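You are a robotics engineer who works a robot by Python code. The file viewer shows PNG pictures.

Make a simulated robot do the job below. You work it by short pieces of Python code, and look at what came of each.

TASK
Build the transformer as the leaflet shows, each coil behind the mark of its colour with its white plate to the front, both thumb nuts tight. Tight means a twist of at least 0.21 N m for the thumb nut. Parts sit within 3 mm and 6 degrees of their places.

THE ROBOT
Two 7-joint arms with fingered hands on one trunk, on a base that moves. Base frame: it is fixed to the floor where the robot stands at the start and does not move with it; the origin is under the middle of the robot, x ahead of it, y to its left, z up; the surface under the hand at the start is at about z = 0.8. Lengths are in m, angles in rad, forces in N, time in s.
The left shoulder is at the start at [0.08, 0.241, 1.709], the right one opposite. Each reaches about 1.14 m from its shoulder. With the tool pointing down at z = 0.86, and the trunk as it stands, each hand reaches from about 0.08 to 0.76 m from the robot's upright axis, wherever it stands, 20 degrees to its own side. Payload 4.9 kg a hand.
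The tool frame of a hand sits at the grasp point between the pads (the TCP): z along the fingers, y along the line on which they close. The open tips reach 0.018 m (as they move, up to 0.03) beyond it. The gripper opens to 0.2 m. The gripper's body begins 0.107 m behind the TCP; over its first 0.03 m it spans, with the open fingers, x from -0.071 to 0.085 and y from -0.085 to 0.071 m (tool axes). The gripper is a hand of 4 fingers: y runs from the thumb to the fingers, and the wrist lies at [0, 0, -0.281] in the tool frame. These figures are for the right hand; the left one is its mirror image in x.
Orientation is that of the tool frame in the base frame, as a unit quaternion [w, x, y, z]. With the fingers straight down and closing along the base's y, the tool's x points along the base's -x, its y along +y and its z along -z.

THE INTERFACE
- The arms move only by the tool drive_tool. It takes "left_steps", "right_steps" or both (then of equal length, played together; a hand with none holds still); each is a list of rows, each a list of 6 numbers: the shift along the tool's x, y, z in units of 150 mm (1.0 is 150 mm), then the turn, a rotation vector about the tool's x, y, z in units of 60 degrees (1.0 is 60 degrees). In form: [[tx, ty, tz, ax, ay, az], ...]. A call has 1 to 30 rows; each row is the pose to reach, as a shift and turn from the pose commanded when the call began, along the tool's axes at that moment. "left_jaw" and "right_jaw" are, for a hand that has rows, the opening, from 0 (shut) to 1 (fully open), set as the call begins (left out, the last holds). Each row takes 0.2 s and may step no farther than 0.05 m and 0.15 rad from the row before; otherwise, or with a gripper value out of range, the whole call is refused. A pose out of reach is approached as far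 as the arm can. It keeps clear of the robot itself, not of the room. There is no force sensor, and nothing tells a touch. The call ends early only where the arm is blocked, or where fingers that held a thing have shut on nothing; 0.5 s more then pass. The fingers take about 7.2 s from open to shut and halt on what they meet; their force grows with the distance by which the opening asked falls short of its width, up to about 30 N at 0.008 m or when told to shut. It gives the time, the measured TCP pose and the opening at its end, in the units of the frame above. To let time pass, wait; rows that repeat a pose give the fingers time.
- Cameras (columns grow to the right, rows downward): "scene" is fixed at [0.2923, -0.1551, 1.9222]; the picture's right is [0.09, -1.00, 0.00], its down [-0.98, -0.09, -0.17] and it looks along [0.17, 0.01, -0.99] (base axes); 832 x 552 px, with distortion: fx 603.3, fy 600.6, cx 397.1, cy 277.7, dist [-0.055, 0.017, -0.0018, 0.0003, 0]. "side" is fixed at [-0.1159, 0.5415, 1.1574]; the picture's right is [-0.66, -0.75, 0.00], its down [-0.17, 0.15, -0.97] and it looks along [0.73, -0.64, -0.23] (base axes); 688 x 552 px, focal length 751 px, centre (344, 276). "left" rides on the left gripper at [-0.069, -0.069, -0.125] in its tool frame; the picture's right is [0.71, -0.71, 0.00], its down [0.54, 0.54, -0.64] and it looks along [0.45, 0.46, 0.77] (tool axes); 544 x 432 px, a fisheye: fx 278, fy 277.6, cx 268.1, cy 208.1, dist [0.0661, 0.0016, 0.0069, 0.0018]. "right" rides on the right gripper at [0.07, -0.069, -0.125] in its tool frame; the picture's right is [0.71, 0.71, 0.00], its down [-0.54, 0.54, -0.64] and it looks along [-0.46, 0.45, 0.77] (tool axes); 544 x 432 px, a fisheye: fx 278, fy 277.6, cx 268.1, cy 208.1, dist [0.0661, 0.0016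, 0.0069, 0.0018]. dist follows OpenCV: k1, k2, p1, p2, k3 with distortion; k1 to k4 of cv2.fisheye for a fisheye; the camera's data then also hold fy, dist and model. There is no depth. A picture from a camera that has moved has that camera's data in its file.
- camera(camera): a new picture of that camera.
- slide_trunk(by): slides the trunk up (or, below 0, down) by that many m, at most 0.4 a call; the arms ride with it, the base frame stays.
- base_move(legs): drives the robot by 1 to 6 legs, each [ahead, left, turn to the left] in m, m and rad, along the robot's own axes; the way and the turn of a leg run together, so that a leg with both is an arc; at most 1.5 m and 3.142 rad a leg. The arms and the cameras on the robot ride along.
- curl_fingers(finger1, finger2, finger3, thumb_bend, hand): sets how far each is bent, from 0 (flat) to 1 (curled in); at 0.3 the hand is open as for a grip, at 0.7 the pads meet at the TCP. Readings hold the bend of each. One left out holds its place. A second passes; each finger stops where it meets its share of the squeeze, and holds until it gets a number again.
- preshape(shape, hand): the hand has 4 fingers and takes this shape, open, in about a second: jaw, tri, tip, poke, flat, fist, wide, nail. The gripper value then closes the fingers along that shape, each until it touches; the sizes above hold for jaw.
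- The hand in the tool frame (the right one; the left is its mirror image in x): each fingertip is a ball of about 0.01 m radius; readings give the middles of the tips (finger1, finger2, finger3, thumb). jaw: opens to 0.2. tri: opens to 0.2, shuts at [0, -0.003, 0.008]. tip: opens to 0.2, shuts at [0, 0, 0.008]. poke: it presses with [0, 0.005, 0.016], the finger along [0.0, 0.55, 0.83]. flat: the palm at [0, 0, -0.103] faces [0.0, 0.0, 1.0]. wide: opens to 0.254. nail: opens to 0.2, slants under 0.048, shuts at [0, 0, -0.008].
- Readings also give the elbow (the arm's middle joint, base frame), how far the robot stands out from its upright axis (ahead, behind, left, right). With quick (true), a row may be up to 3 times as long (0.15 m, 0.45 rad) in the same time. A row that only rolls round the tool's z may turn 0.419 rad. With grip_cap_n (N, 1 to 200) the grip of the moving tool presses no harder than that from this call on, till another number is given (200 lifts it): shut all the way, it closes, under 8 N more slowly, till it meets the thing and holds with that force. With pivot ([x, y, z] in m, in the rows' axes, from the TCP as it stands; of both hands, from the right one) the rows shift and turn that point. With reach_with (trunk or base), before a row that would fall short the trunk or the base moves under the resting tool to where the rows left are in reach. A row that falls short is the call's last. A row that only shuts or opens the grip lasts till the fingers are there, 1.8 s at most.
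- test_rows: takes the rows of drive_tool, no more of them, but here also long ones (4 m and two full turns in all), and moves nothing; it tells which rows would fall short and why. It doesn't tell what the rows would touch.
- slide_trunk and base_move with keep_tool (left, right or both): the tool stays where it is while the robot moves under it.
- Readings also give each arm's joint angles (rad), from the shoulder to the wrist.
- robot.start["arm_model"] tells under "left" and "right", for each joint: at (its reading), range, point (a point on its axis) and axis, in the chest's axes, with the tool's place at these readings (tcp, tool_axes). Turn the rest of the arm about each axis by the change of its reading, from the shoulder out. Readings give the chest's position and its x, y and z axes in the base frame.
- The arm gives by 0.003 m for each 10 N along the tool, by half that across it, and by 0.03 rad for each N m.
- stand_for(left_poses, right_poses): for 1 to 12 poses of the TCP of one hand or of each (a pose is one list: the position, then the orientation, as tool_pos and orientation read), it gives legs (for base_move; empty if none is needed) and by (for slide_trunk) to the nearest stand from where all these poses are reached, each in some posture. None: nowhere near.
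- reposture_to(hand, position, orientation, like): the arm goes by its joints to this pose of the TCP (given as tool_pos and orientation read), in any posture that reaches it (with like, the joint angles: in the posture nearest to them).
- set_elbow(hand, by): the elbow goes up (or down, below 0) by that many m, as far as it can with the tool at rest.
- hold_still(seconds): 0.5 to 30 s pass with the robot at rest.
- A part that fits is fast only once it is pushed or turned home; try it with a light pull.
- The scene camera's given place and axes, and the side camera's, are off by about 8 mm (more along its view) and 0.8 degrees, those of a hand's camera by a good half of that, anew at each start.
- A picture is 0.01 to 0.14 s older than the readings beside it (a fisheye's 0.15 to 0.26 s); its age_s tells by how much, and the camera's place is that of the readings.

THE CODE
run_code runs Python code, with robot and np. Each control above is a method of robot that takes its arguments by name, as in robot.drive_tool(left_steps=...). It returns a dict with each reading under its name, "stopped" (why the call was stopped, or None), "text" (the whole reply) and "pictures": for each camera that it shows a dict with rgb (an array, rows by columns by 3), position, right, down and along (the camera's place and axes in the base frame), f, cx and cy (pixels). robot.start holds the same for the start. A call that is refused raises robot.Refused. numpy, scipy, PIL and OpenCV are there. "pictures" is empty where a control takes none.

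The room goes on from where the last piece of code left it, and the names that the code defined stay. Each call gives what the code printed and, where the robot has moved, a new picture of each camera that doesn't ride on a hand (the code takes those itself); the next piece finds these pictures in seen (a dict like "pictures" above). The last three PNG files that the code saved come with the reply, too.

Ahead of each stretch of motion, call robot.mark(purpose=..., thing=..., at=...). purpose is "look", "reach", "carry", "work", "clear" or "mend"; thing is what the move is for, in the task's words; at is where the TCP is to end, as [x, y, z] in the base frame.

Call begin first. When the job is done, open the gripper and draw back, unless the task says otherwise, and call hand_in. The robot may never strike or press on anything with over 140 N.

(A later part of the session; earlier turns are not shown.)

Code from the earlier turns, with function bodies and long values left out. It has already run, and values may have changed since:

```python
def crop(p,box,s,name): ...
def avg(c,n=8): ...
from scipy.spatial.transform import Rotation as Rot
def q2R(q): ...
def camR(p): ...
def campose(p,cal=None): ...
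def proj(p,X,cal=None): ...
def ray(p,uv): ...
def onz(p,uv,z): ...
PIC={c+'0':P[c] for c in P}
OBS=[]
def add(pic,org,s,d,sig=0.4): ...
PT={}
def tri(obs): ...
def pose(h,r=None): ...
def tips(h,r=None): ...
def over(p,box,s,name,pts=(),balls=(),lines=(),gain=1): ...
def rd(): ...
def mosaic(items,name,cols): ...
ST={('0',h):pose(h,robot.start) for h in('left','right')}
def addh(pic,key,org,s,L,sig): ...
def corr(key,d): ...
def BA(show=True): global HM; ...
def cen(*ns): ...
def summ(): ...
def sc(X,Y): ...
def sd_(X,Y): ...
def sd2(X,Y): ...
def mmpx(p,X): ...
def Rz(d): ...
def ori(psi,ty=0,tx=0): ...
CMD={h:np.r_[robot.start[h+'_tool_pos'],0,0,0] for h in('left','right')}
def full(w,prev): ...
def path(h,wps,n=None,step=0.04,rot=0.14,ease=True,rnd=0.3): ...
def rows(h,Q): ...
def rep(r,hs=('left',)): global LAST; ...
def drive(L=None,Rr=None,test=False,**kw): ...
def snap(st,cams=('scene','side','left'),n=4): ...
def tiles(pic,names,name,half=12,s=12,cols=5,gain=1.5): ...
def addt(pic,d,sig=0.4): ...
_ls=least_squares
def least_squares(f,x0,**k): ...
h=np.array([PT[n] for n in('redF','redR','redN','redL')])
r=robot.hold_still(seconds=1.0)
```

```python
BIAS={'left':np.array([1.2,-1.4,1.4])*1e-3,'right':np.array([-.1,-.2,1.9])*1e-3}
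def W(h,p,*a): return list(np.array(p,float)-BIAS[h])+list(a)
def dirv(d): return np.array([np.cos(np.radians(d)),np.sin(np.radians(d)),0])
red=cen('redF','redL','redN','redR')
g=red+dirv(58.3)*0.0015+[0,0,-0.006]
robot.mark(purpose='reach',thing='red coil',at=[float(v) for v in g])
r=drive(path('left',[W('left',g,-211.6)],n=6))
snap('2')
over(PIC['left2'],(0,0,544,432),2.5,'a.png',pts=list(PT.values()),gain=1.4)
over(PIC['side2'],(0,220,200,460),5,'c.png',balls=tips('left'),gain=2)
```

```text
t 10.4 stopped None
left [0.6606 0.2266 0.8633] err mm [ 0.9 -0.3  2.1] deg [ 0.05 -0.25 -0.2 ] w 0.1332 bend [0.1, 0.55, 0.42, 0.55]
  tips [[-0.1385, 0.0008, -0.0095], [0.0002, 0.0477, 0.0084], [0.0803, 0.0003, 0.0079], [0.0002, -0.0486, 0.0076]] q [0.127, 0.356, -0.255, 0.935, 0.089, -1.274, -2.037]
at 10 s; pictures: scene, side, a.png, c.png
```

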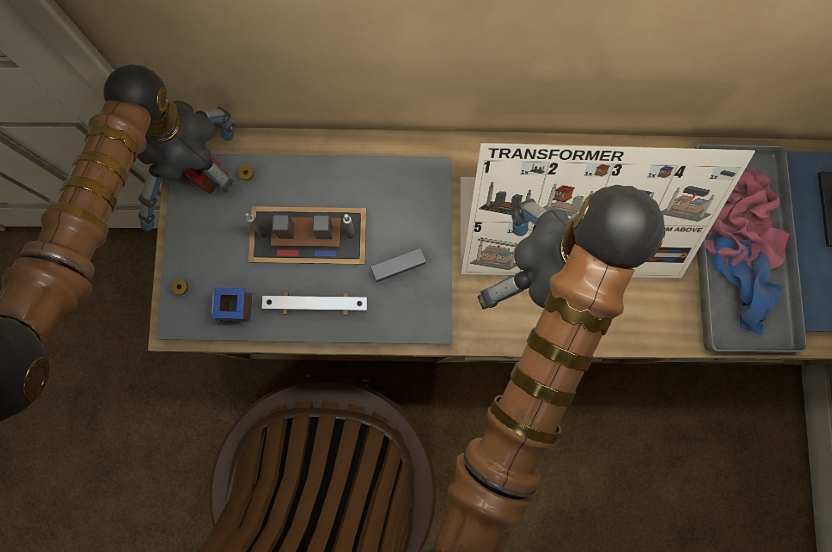

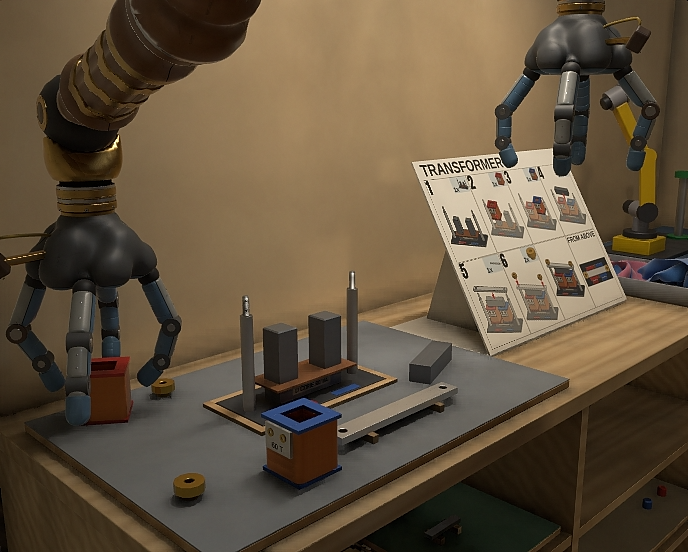

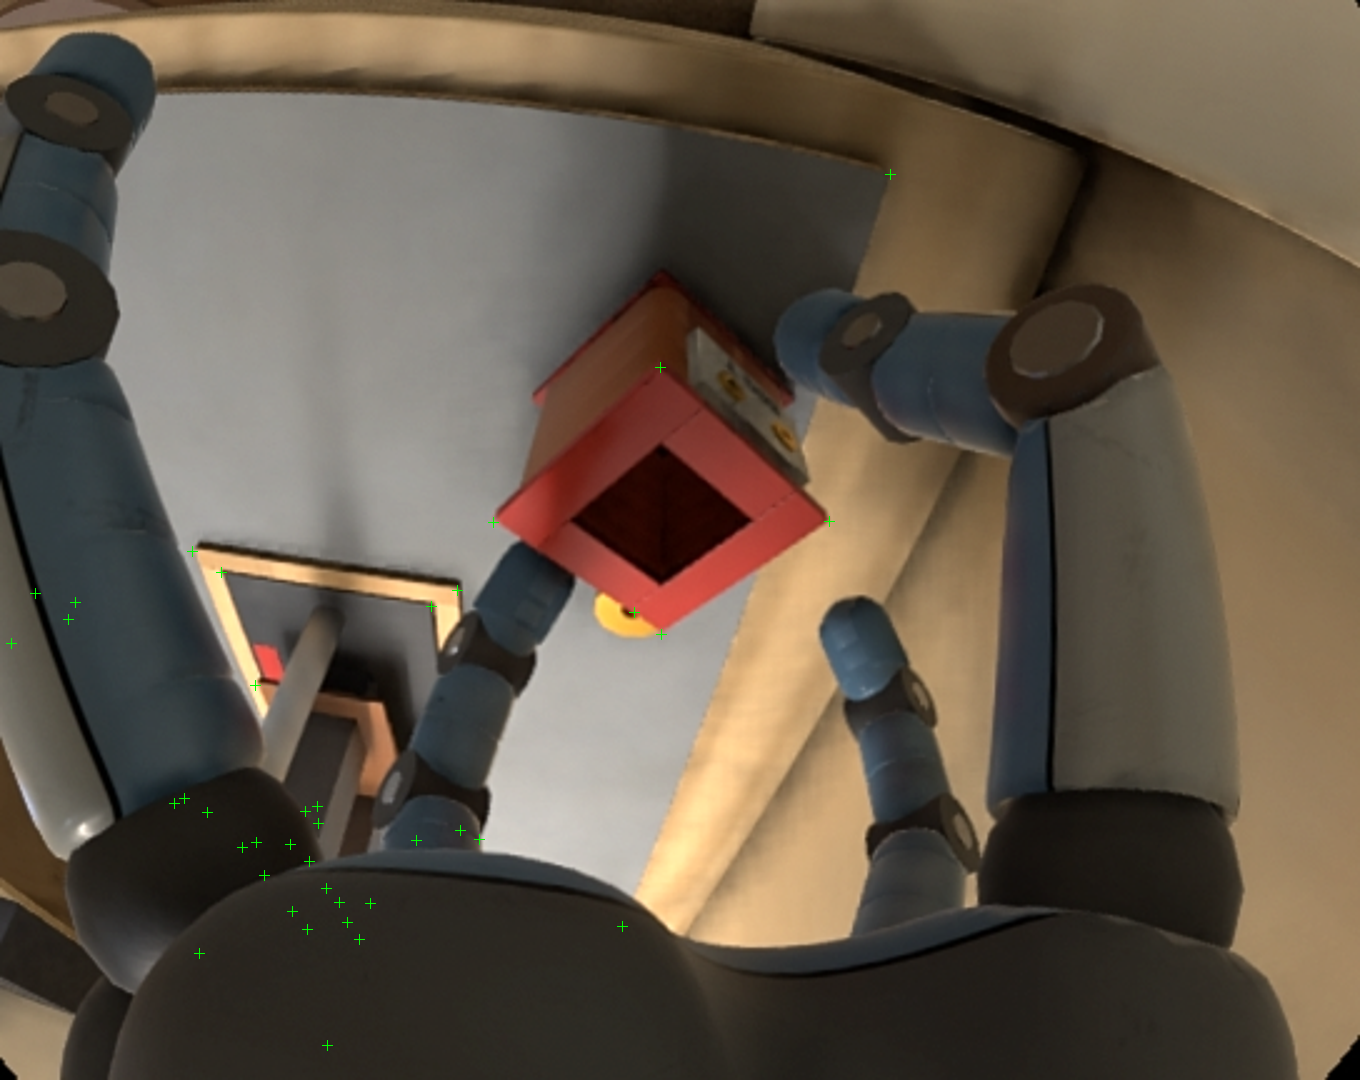

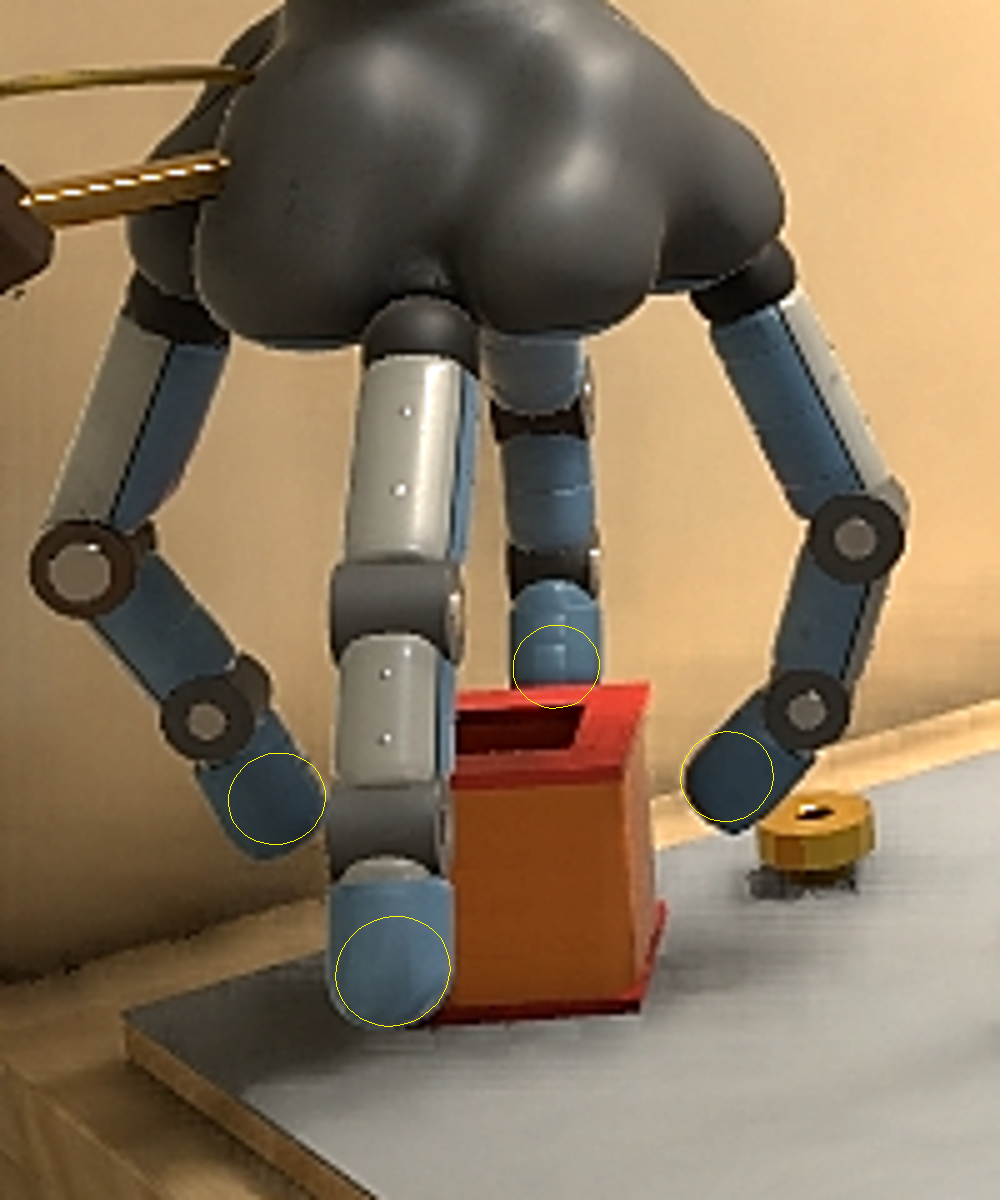

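```python
def capt(pic,uv,ax,val):
    p=PIC[pic]; t,R=ST[(p['st'],p['cam'])]; o,d=ray(p,uv); o=(o-t)@R; d=d@R
    return o+d*((val-o[ax])/d[:,ax:ax+1])
print('f1 bend .1',capt('left2',[(72/2.5,107/2.5),(28/2.5,290/2.5)],1,-0.0106))
print('f1 bend .55',capt('left1',[(520/3,349/3),(330/3,414/3)],1,-0.0106))
print('f1 bend .42',capt('right1',[(808/2,176/2),(914/2,243/2)],1,-0.0106))
r=robot.curl_fingers(finger1=0.36,finger2=0.7,thumb_bend=0.7,hand='left'); rep(r)
r=robot.hold_still(seconds=1.0); rep(r)
snap('3')
over(PIC['left3'],(150,70,400,290),5,'a.png',pts=list(PT.values()),gain=1.4)
over(PIC['side3'],(0,280,200,460),6,'c.png',balls=tips('left'),pts=list(PT.values()),gain=2)
```

```text
f1 bend .1 [[-0.1263 -0.0106 -0.0351]
 [-0.1033 -0.0106 -0.0675]]
f1 bend .55 [[-0.0677 -0.0106 -0.0129]
 [-0.08   -0.0106 -0.051 ]]
f1 bend .42 [[ 0.0911 -0.0106 -0.0139]
 [ 0.0931 -0.0106 -0.0551]]
t 11.6 stopped None
left [0.6625 0.2274 0.8655] err mm [2.8 0.5 4.3] deg [ 0.24 -0.42  0.02] w 0.0972 bend [0.31, 0.58, 0.42, 0.66]
  tips [[-0.1076, -0.0003, 0.0072], [-0.0003, 0.0383, 0.0123], [0.0803, 0.0003, 0.0079], [-0.0004, -0.0336, 0.0153]] q [0.129, 0.354, -0.255, 0.941, 0.086, -1.276, -2.037]
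t 12.6 stopped None
left [0.662  0.2287 0.8656] err mm [2.3 1.8 4.4] deg [ 0.13 -0.39 -0.09] w 0.0825 bend [0.36, 0.51, 0.42, 0.69]
  tips [[-0.0956, -0.0002, 0.008], [-0.0003, 0.0509, 0.0184], [0.0803, 0.0003, 0.0079], [0.0006, -0.0176, 0.0107]] q [0.129, 0.356, -0.253, 0.941, 0.087, -1.279, -2.039]
at 13 s; pictures: scene, side, a.png, c.png
```

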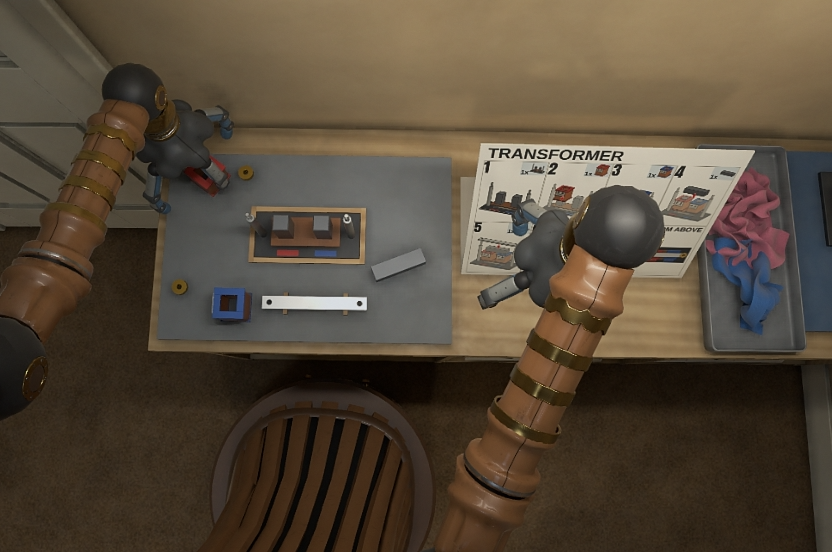

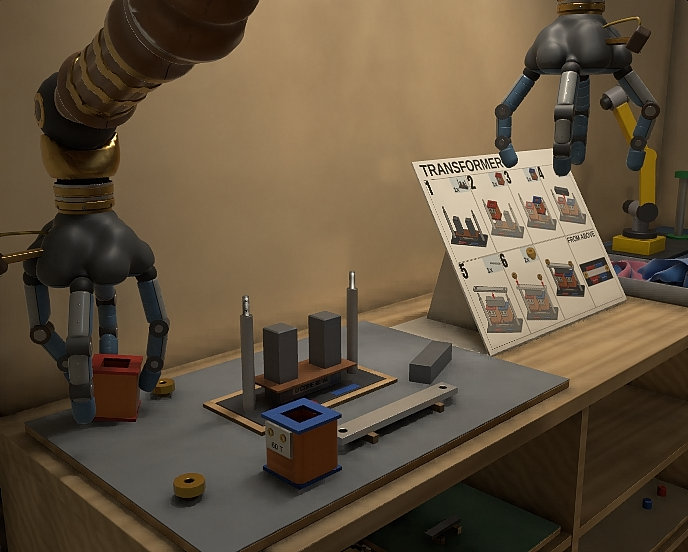

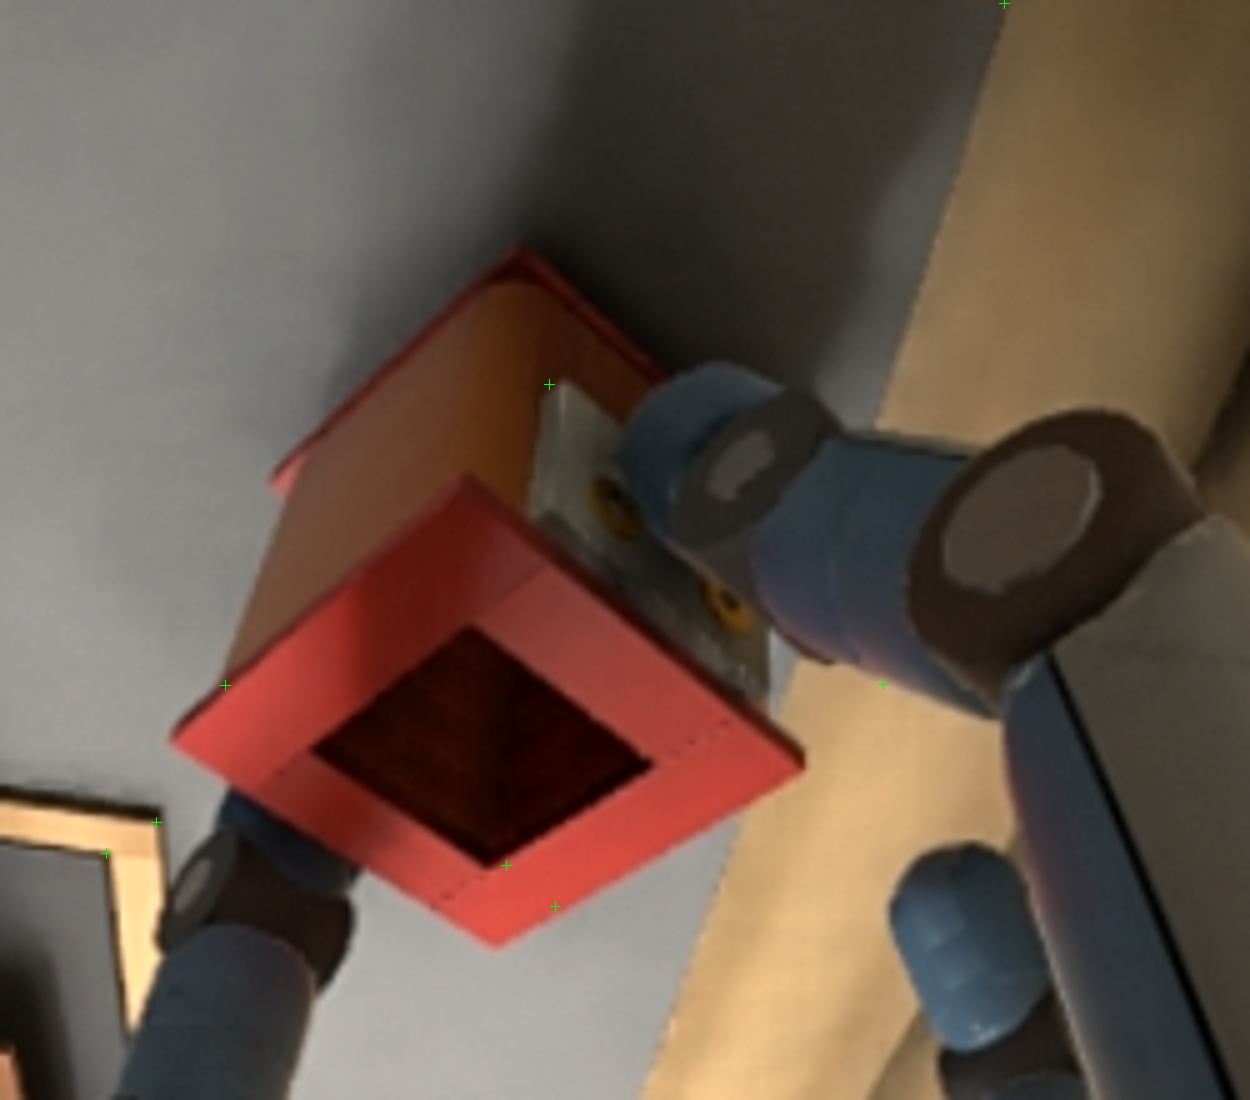

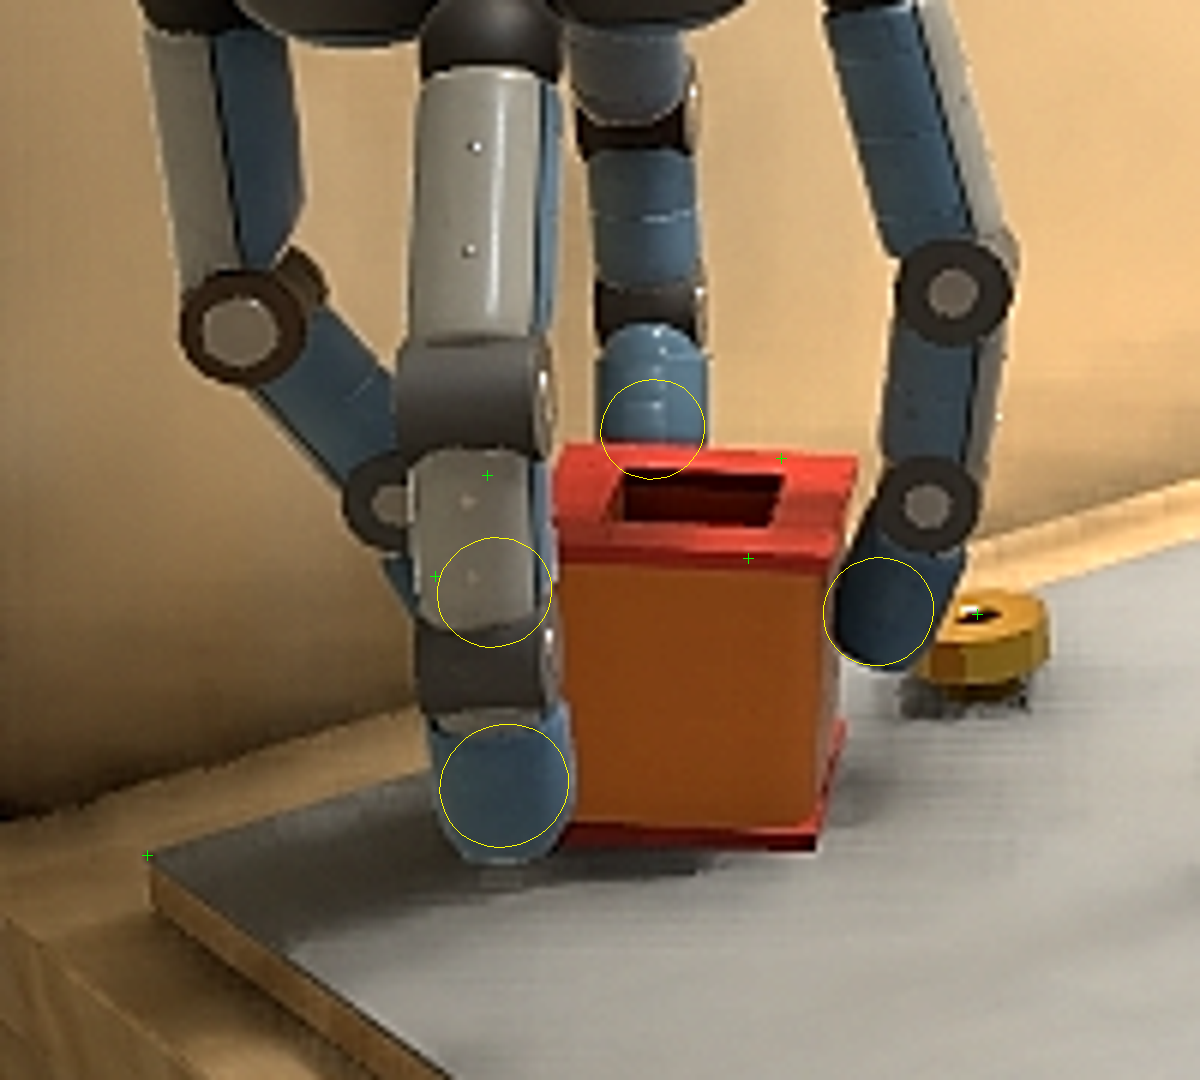

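```python
robot.mark(purpose='carry',thing='red coil',at=[0.54,0.055,0.895])
r=drive(path('left',[CMD['left'][:3]+[-0.005,0,0.04]],n=4))
snap('4')
over(PIC['left4'],(150,70,400,290),5,'a.png',gain=1.4)
over(PIC['side4'],(0,250,200,430),6,'c.png',balls=tips('left'),gain=2)
```

```text
t 13.8 stopped None
left [0.6546 0.2263 0.9045] err mm [-0.1 -0.6  3.3] deg [ 0.24 -0.42 -0.09] w 0.0809 bend [0.36, 0.49, 0.42, 0.69]
  tips [[-0.0944, -0.0001, 0.0074], [0.0007, 0.0586, 0.0184], [0.0803, 0.0003, 0.0079], [-0.0013, -0.0121, 0.0077]] q [0.148, 0.3, -0.255, 1.121, 0.07, -1.401, -2.04]
at 14 s; pictures: scene, side, a.png, c.png
```

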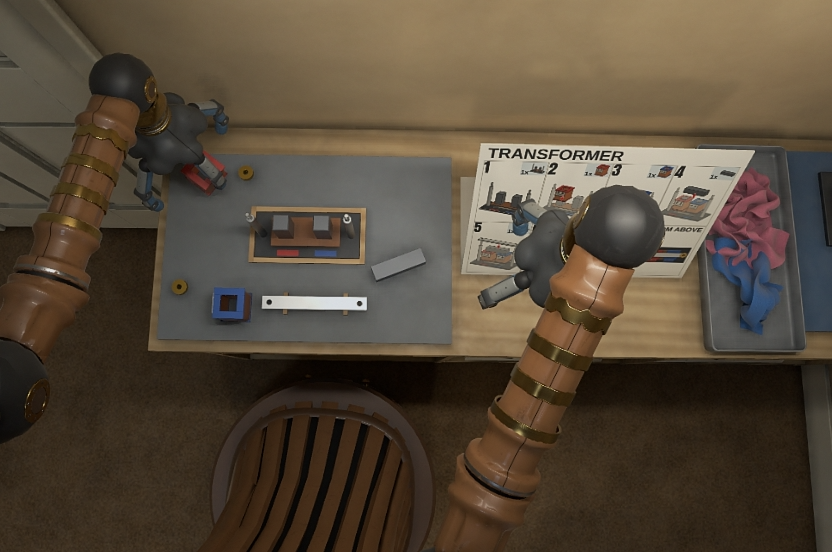

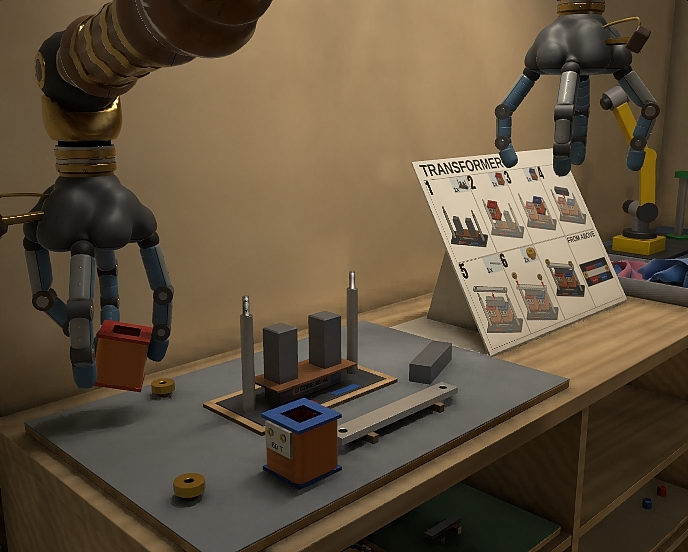

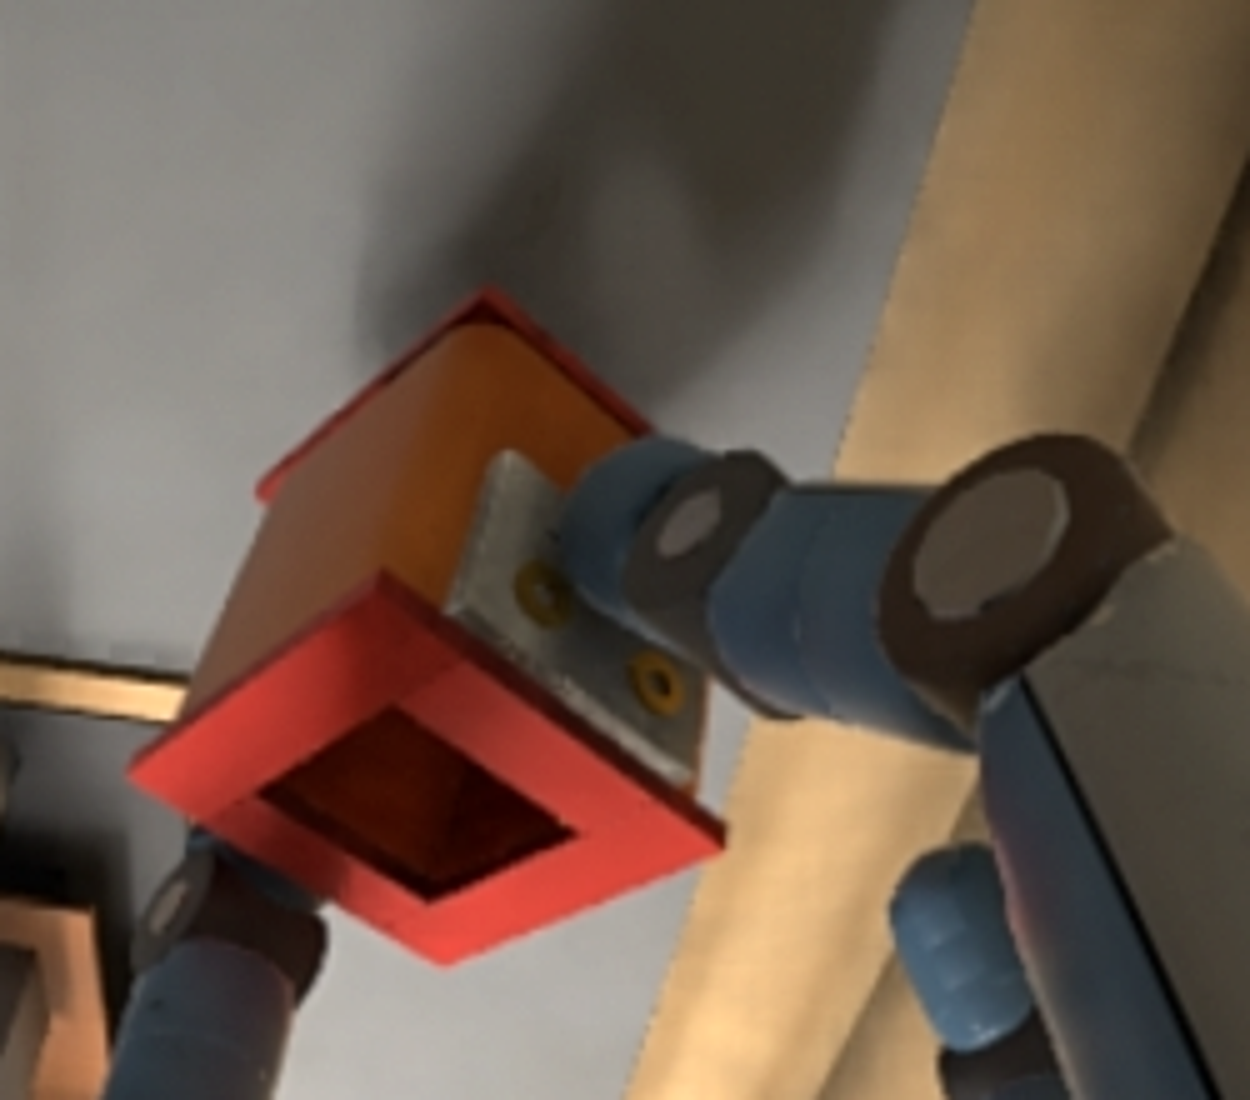

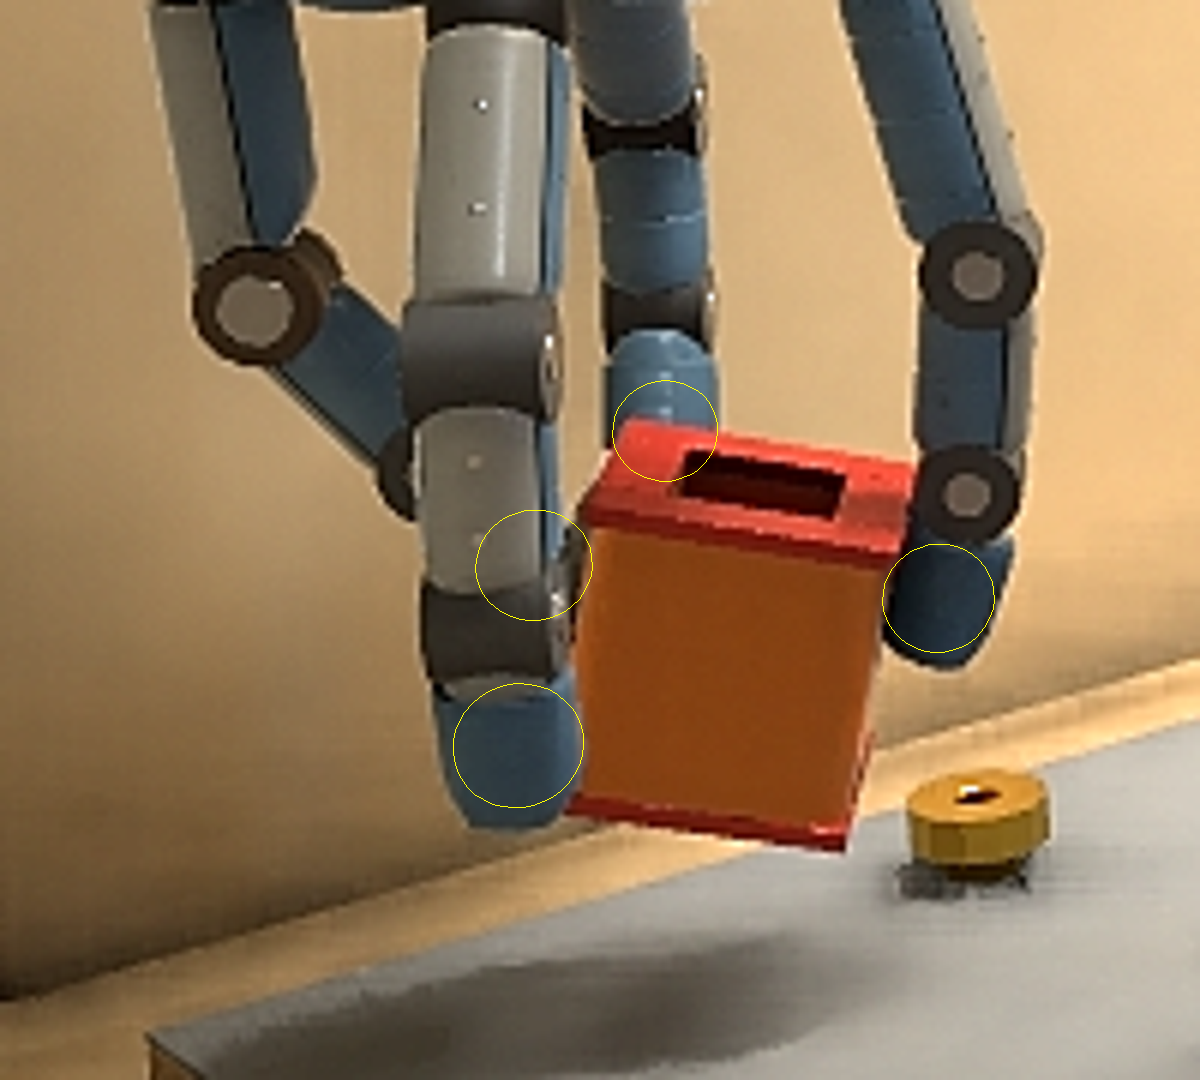

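```python
from scipy.ndimage import map_coordinates, gaussian_filter1d
# coil frame: origin centre of the top face, z up, plate towards -x
a_,h_,H_,F_=0.0269,0.0143,0.0586,0.003
def T6(x): return x[:3],Rot.from_rotvec(x[3:]).as_matrix()
def app(x,M): t,R=T6(x); return t+np.atleast_2d(M)@R.T
def px(org,s,xy): return np.array(org)+np.array(xy,float)/s-0.5
def fitpts(x0,items):
    f=lambda x:np.concatenate([(proj(PIC[k],app(x,np.array(M)))-uv).ravel() for k,M,uv in items])
    s=_ls(f,x0,x_scale=1e-3); print('pt res',np.abs(s.fun).max().round(2)); return s.x
def edges(pic,x,segs,rng=2.5,n=12,thr=4):
    p=PIC[pic]; im=p['rgb'].astype(float); out=[]
    for sg in segs:
        A,B=np.array(sg[0]),np.array(sg[1]); lo,hi=sg[2] if len(sg)>2 else (.1,.9)
        for u in np.linspace(lo,hi,n):
            M=A+(B-A)*u; q=proj(p,app(x,np.array([M,M+(B-A)*.01]))); d=q[1]-q[0]; d/=np.linalg.norm(d); nn=np.array([-d[1],d[0]])
            ts=np.arange(-rng-1,rng+1.01,.1); pr=0
            for o in(-1,0,1):
                c=q[0]+o*d+ts[:,None]*nn
                pr=pr+np.array([map_coordinates(im[:,:,k],[c[:,1],c[:,0]],order=1) for k in range(3)])/3
            g=np.linalg.norm(gaussian_filter1d(pr,5,axis=1,order=1),axis=0)*10; g[:10]=0; g[-10:]=0
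            i=np.argmax(g*np.exp(-ts**2/(2*rng**2)*.5))
            j=i-3+np.argmax(g[i-3:i+4])
            if g[j]>thr and 10<j<len(ts)-11: out.append((M,q[0]+ts[j]*nn,nn))
    return out
def fitedges(x0,S,rngs=(2.5,1.5,1.2),free=None,show=True):
    x=x0.copy(); free=list(range(6)) if free is None else free
    for rng in rngs:
        E={k:[np.array(v) for v in zip(*edges(k,x,sg,rng))] for k,sg in S.items()}
        def f(y):
            z=x.copy(); z[free]=y
            return np.concatenate([((proj(PIC[k],app(z,M))-uv)*nn).sum(1) for k,(M,uv,nn) in E.items()])
        s=_ls(f,x[free],x_scale=1e-3,loss='soft_l1',f_scale=.3); x[free]=s.x
    if show: print('edges',len(s.fun),'rms',np.sqrt((s.fun**2).mean()).round(2))
    return x
def sq(a,z,b=None):
    b=b or a; c=[(-a,-b,z),(a,-b,z),(a,b,z),(-a,b,z)]; return [(c[i],c[(i+1)%4]) for i in range(4)]   # edges: -y,+x,+y,-x
def wl(x,segs): return [app(x,np.linspace(s[0],s[1],8)) for s in segs]
def desc(x):
    t,R=T6(x); print('pos',t,'yaw',np.degrees(np.arctan2(R[1,0],R[0,0])).round(2),'axis lean x,y deg',np.degrees(R[:2,2]).round(2))
def inhand(x,key):
    t,R=T6(x); T,Q=ST[key]; return Q.T@(t-T),Q.T@R
def fromhand(G,key):
    T,Q=ST[key]; return np.r_[T+Q@G[0],Rot.from_matrix(Q@G[1]).as_rotvec()]
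def toolfor(G,pos,yaw,h='left',near=None):
    Q=Rz(yaw)@G[1].T; T=np.array(pos)-Q@G[0]
    s=_ls(lambda a:Rot.from_matrix(ori(*a)@Q.T).as_rotvec(),CMD[h][3:] if near is None else [near,0,0]); return np.r_[T,s.x]
x0=np.r_[0.642,0.205,0.905,0,0,np.radians(58.3-180)]
it=[('left4',[(-a_,-a_,0),(a_,-a_,0),(a_,a_,0),(-a_,a_,0),(-a_,-a_,-H_)],px((150,70),5,[(378,592),(127,778),(446,968),(724,846),(489,285)])),
    ('side4',[(-a_,-a_,0),(a_,-a_,0),(a_,a_,0),(-a_,a_,0),(a_,-a_,-H_)],px((0,250),6,[(586,502),(900,550),(920,466),(628,418),(845,852)]))]
x=fitpts(x0,it); desc(x)
SL=sq(a_,0)+sq(h_,0)+[sq(a_,-H_)[0],sq(a_,-H_)[3]+((.5,.95),)]
SS=sq(a_,0)+sq(h_,0)+[sq(a_,-H_)[0]]
xa=fitedges(x,{'left4':SL}); desc(xa)
xb=fitedges(x,{'left4':SL,'side4':SS}); desc(xb)
G=inhand(xb,('4','left')); print(G)
YAW=3.71
mid=cen('pL','pR'); eL=dirv(90+YAW)
legL=cen('lFL','lFR','lNL','lNR'); legR=cen('rFL','rFR','rNL','rNR'); print(legL,legR,mid+eL*.0349,mid-eL*.0349)
print(toolfor(G,[legL[0],legL[1],0.8405+H_],YAW,near=-86))
over(PIC['left4'],(150,70,400,290),5,'a.png',gain=1.4,lines=wl(xb,SL))
over(PIC['side4'],(60,290,180,410),9,'c.png',gain=2,lines=wl(xb,SS))
```

```text
pt res 1.94
pos [0.6419 0.2025 0.908 ] yaw -121.67 axis lean x,y deg [ -5.82 -10.51]
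edges 119 rms 0.27
pos [0.6415 0.2025 0.907 ] yaw -121.89 axis lean x,y deg [ -6.46 -10.41]
edges 177 rms 0.41
pos [0.6415 0.2026 0.9071] yaw -121.71 axis lean x,y deg [ -6.54 -10.38]
(array([ 0.0013,  0.0271, -0.0028]), array([[-0.0013,  1.    ,  0.0021],
       [ 0.9783,  0.0009,  0.207 ],
       [ 0.207 ,  0.0023, -0.9783]]))
[0.5563 0.056  0.9015] [ 0.5608 -0.0136  0.9015] [0.5566 0.0563 0.9484] [ 0.5611 -0.0133  0.9484]
[  0.5306   0.053    0.8908 -86.2269   0.1195 -11.9447]
at 14 s; pictures: a.png, c.png
```

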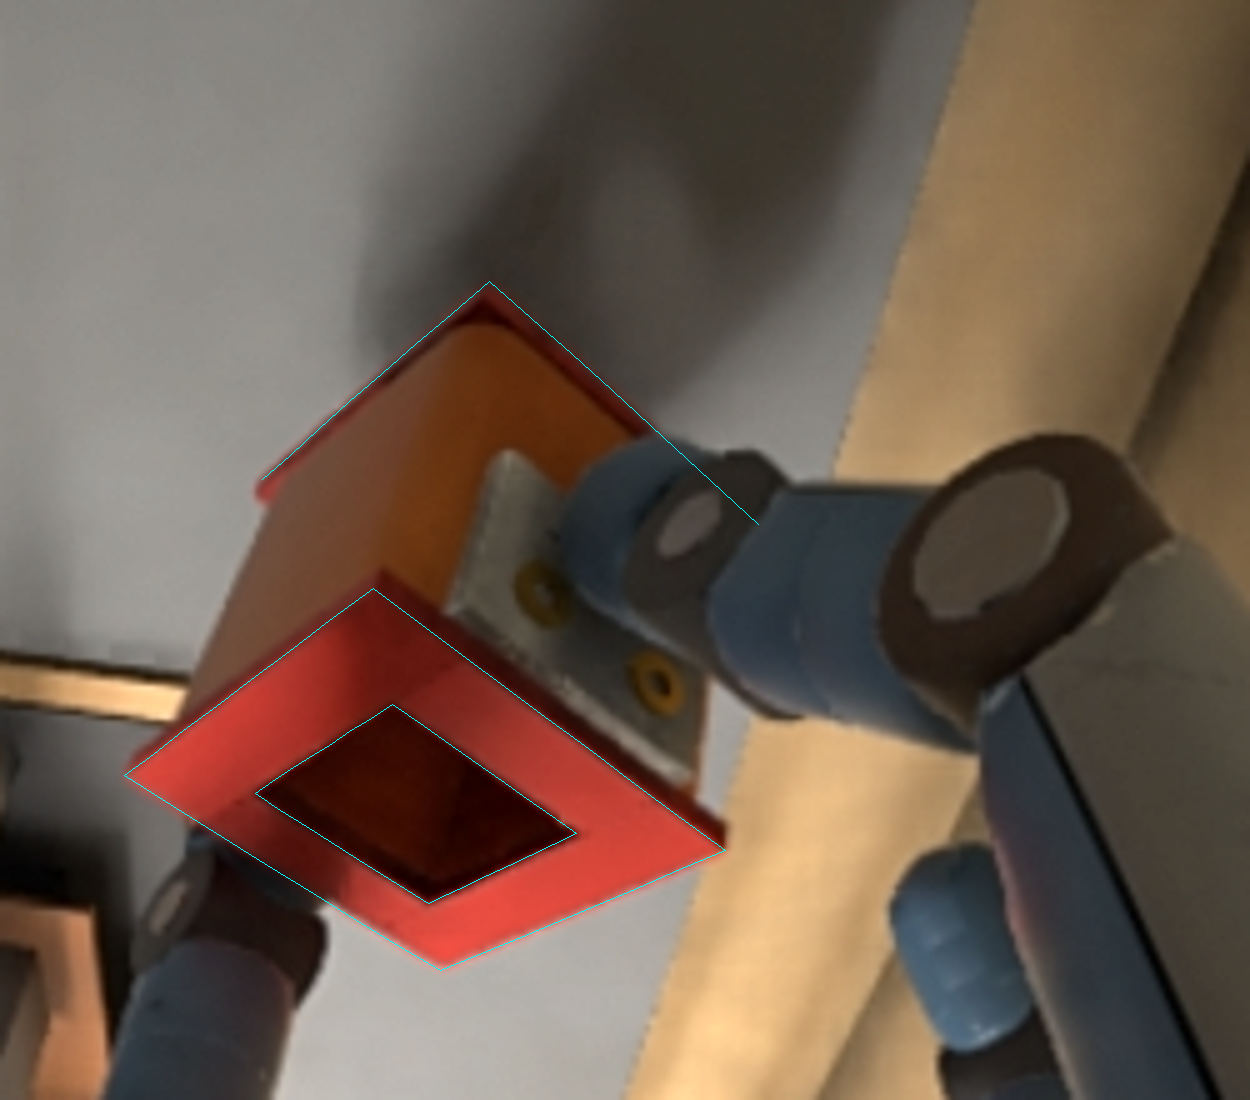

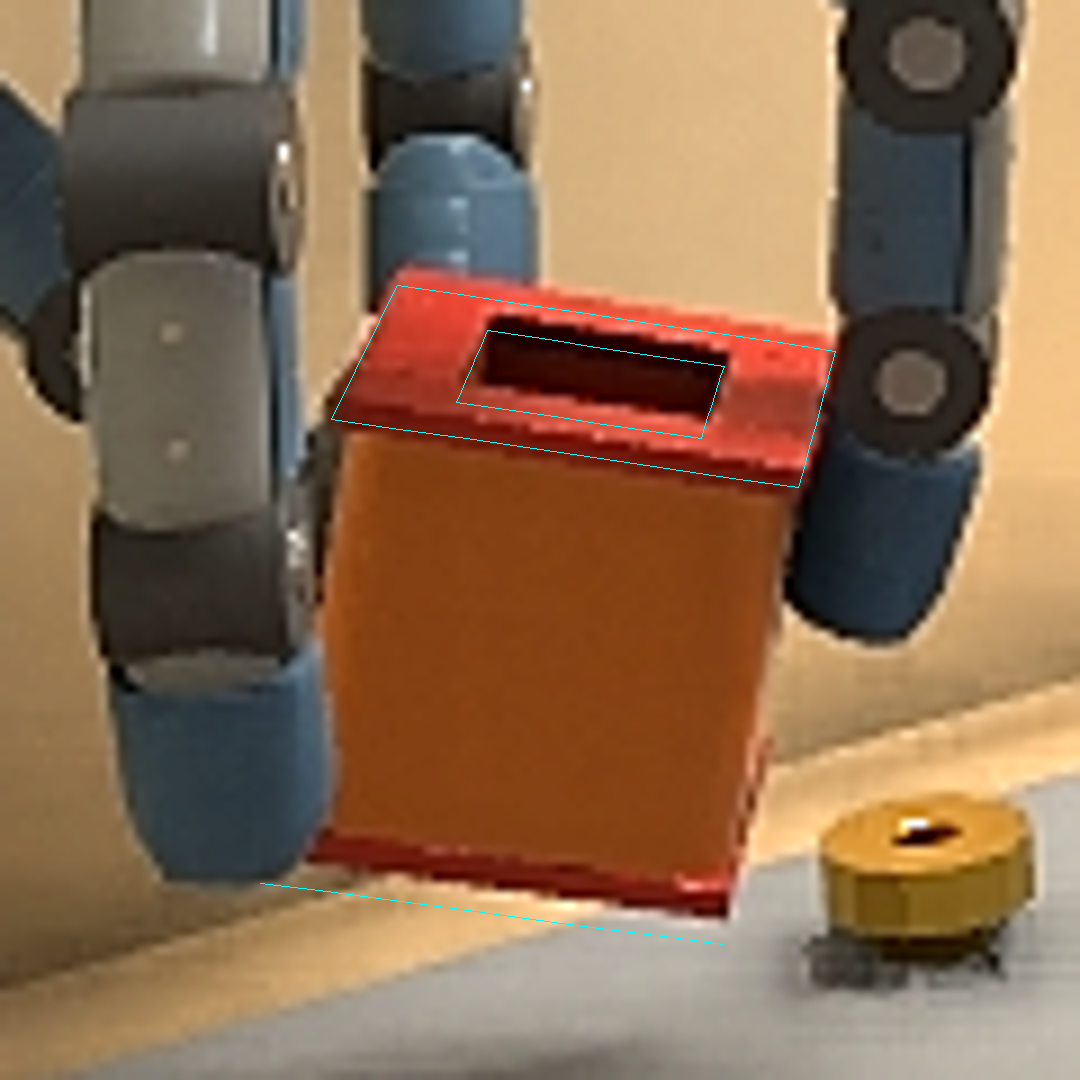

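```python
xr=np.r_[red,0,0,np.radians(58.3-180)]
for k in('left1','left2'):
    xx=fitedges(xr,{k:sq(a_,0)+sq(h_,0)},free=[0,1,2,5]); desc(xx)
    xx=fitedges(xr,{k:sq(a_,0)},free=[0,1,2,5]); desc(xx)
    xx=fitedges(xr,{k:sq(h_,0)},free=[0,1,2,5]); desc(xx)
print(PIC['left4']['position'],ST[('4','left')][0]+ST[('4','left')][1]@[-.069,-.069,-.125])
for k in '01234':
    t,R=ST[(k,'left')]; p=PIC['left'+k]; print(k,R.T@(p['position']-t),np.degrees(Rot.from_matrix(R.T@camR(p)).as_rotvec()))
mosaic([over(PIC['side0'],(60,340,150,430),8,None,gain=2,lines=wl(xr,SS)),over(PIC['side4'],(80,310,170,400),8,None,gain=2,lines=wl(x,SS)),over(PIC['left1'],(205,75,325,195),6,None,gain=1.5,lines=wl(xr,SL)),over(PIC['left2'],(190,105,340,255),4.8,None,gain=1.5,lines=wl(xr,SL))],'a.png',2)
```

```text
edges 96 rms 0.34
pos [0.6597 0.2243 0.8696] yaw -121.92 axis lean x,y deg [ 0. -0.]
edges 47 rms 0.16
pos [0.6599 0.2238 0.8686] yaw -121.92 axis lean x,y deg [ 0. -0.]
edges 48 rms 0.08
pos [0.6593 0.2263 0.8733] yaw -121.95 axis lean x,y deg [ 0. -0.]
edges 90 rms 0.41
pos [0.66   0.2246 0.8685] yaw -121.61 axis lean x,y deg [ 0. -0.]
edges 45 rms 0.33
pos [0.6601 0.224  0.8677] yaw -121.74 axis lean x,y deg [ 0. -0.]
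edges 48 rms 0.07
pos [0.6598 0.2262 0.8704] yaw -121.92 axis lean x,y deg [ 0. -0.]
[0.6319 0.3227 1.0289] [0.6312 0.3207 1.0297]
0 [-0.0695 -0.0691 -0.1269] [-37.9373  15.6239 -43.1572]
1 [-0.0705 -0.0679 -0.1275] [-37.7481  15.678  -43.2118]
2 [-0.0694 -0.0678 -0.1263] [-37.69    15.5353 -43.2412]
3 [-0.0694 -0.0681 -0.1273] [-37.8151  15.6638 -43.2243]
4 [-0.0694 -0.071  -0.1242] [-37.9047  15.6333 -43.2213]
at 14 s; pictures: a.png
```

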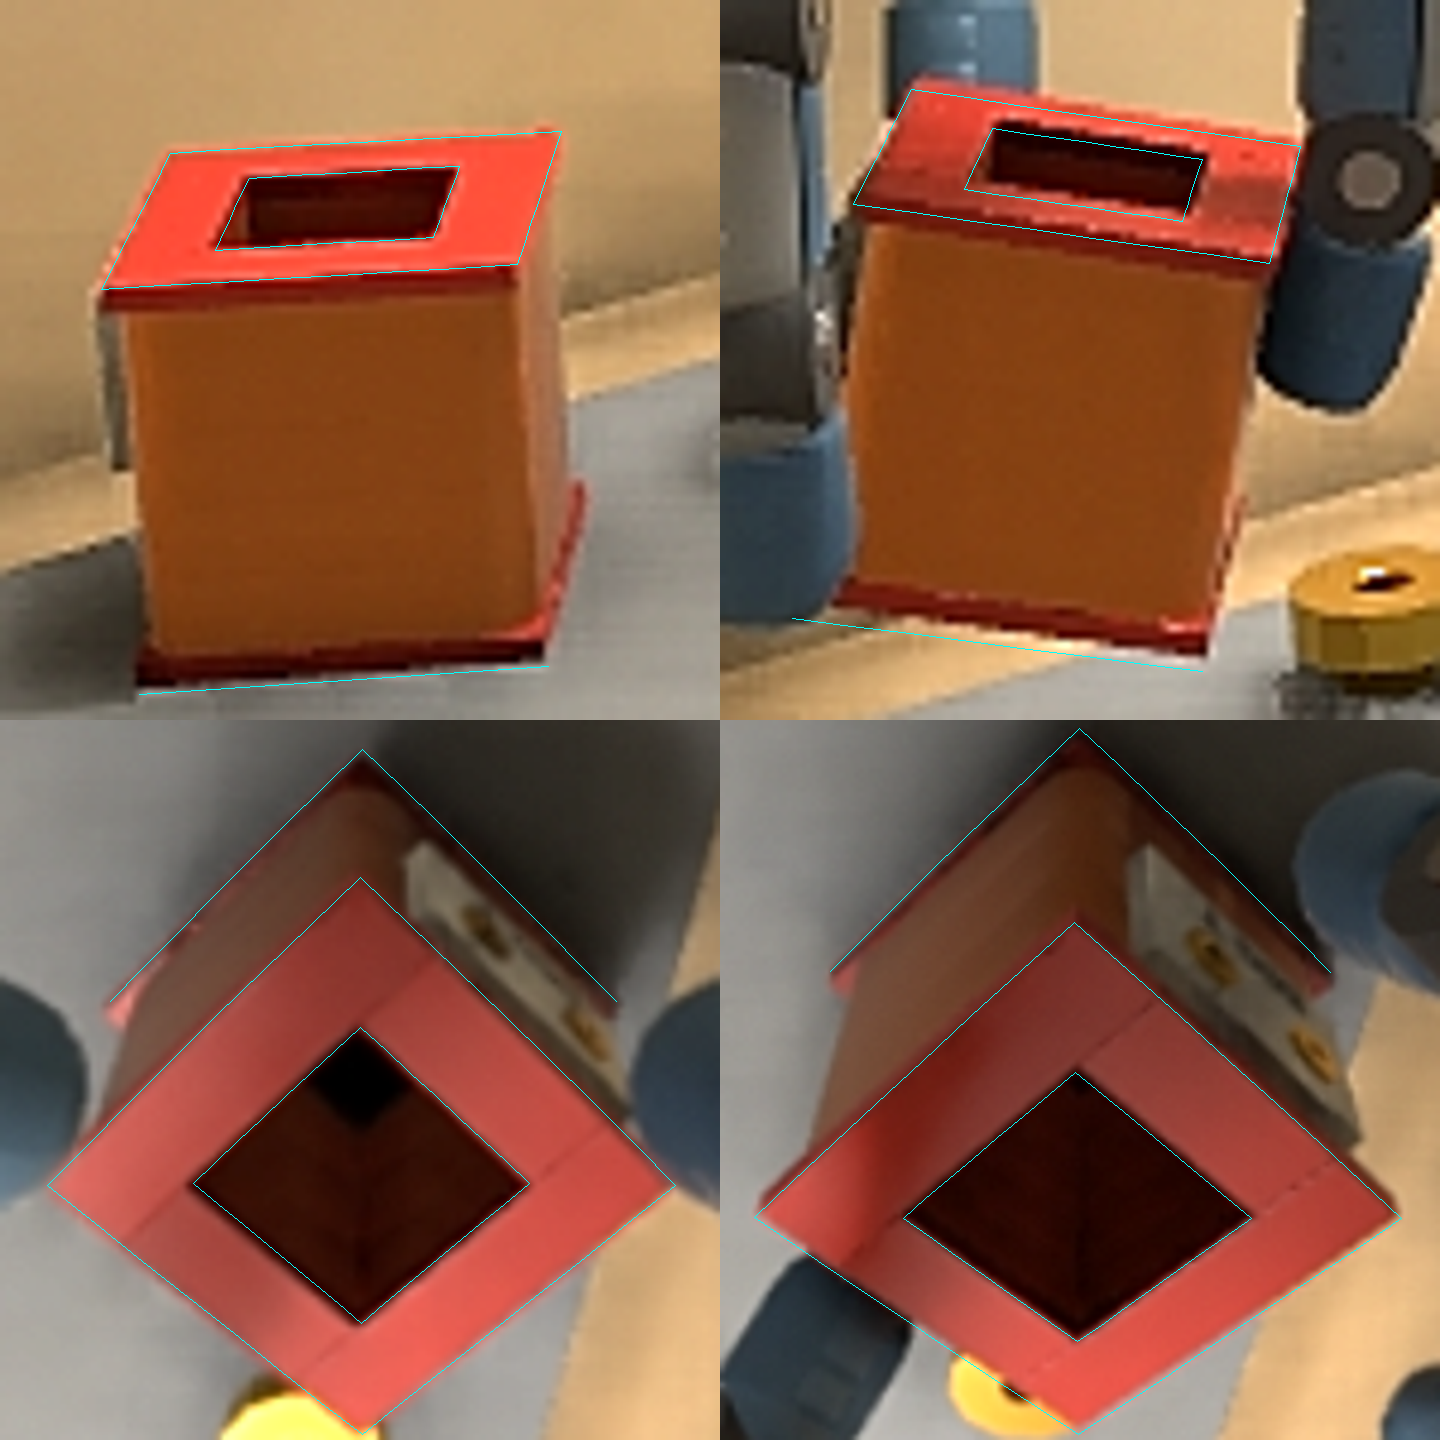

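```python
h_=0.0146; H_=0.0575
SL=sq(a_,0)+sq(h_,0)+[sq(a_,-H_)[0],sq(a_,-H_)[3]+((.5,.95),)]
xa=fitedges(x,{'left4':SL})
MOUNT={'left':np.array([-.0695,-.069,-.1255]),'right':np.array([.0695,-.069,-.1255])}
def campose_tool(pic):
    p=PIC[pic]; R=ST[(p['st'],p['cam'])][1]; return p['position']-R@MOUNT[p['cam']],R
ST[('4c','left')]=campose_tool('left4')
G=inhand(xa,('4c','left')); print(G)
BIAS['left']=np.array([.6,-.9,2.0])*1e-3
hv=toolfor(G,[legL[0],legL[1],0.9275+H_],YAW,near=-86); hv[:3]-=BIAS['left']; print(hv)
Q=path('left',[[0.61,0.19,1.03,-180,0,-5],np.r_[hv[:2],1.04,hv[3:]],hv],rnd=0.35)
print(len(Q)); drive(Q,test=True)
robot.mark(purpose='carry',thing='red coil',at=[float(v) for v in hv[:3]])
r=drive(Q)
snap('5')
x5=fromhand(G,('5','left'))
over(PIC['left5'],(0,0,544,432),3,'a.png',pts=list(PT.values()),gain=1.4,lines=wl(x5,SL))
over(PIC['side5'],(190,200,410,440),6,'c.png',gain=1.8)
```

```text
edges 119 rms 0.17
(array([ 0.0011,  0.0287, -0.0045]), array([[-0.0039,  1.    ,  0.0087],
       [ 0.9766,  0.0019,  0.215 ],
       [ 0.215 ,  0.0093, -0.9766]]))
[  0.5288   0.054    0.9724 -86.121    0.501  -12.4182]
18
every row is in reach
left fingertips at the last pose, as now bent (base frame): [[0.537, -0.041, 0.965], [0.589, 0.057, 0.968], [0.525, 0.133, 0.967], [0.519, 0.053, 0.963]]
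t 17.8 stopped None
left [0.5285 0.0534 0.975 ] err mm [-0.3 -0.6  2.6] deg [-0.18 -0.03 -0.07] w 0.0808 bend [0.36, 0.49, 0.42, 0.69]
  tips [[-0.0944, -0.0001, 0.0074], [0.0007, 0.0586, 0.0184], [0.0803, 0.0003, 0.0079], [-0.0013, -0.0121, 0.0077]] q [-0.126, -0.059, -0.319, 1.703, -0.131, -1.456, 0.511]
at 18 s; pictures: scene, side, a.png, c.png
```

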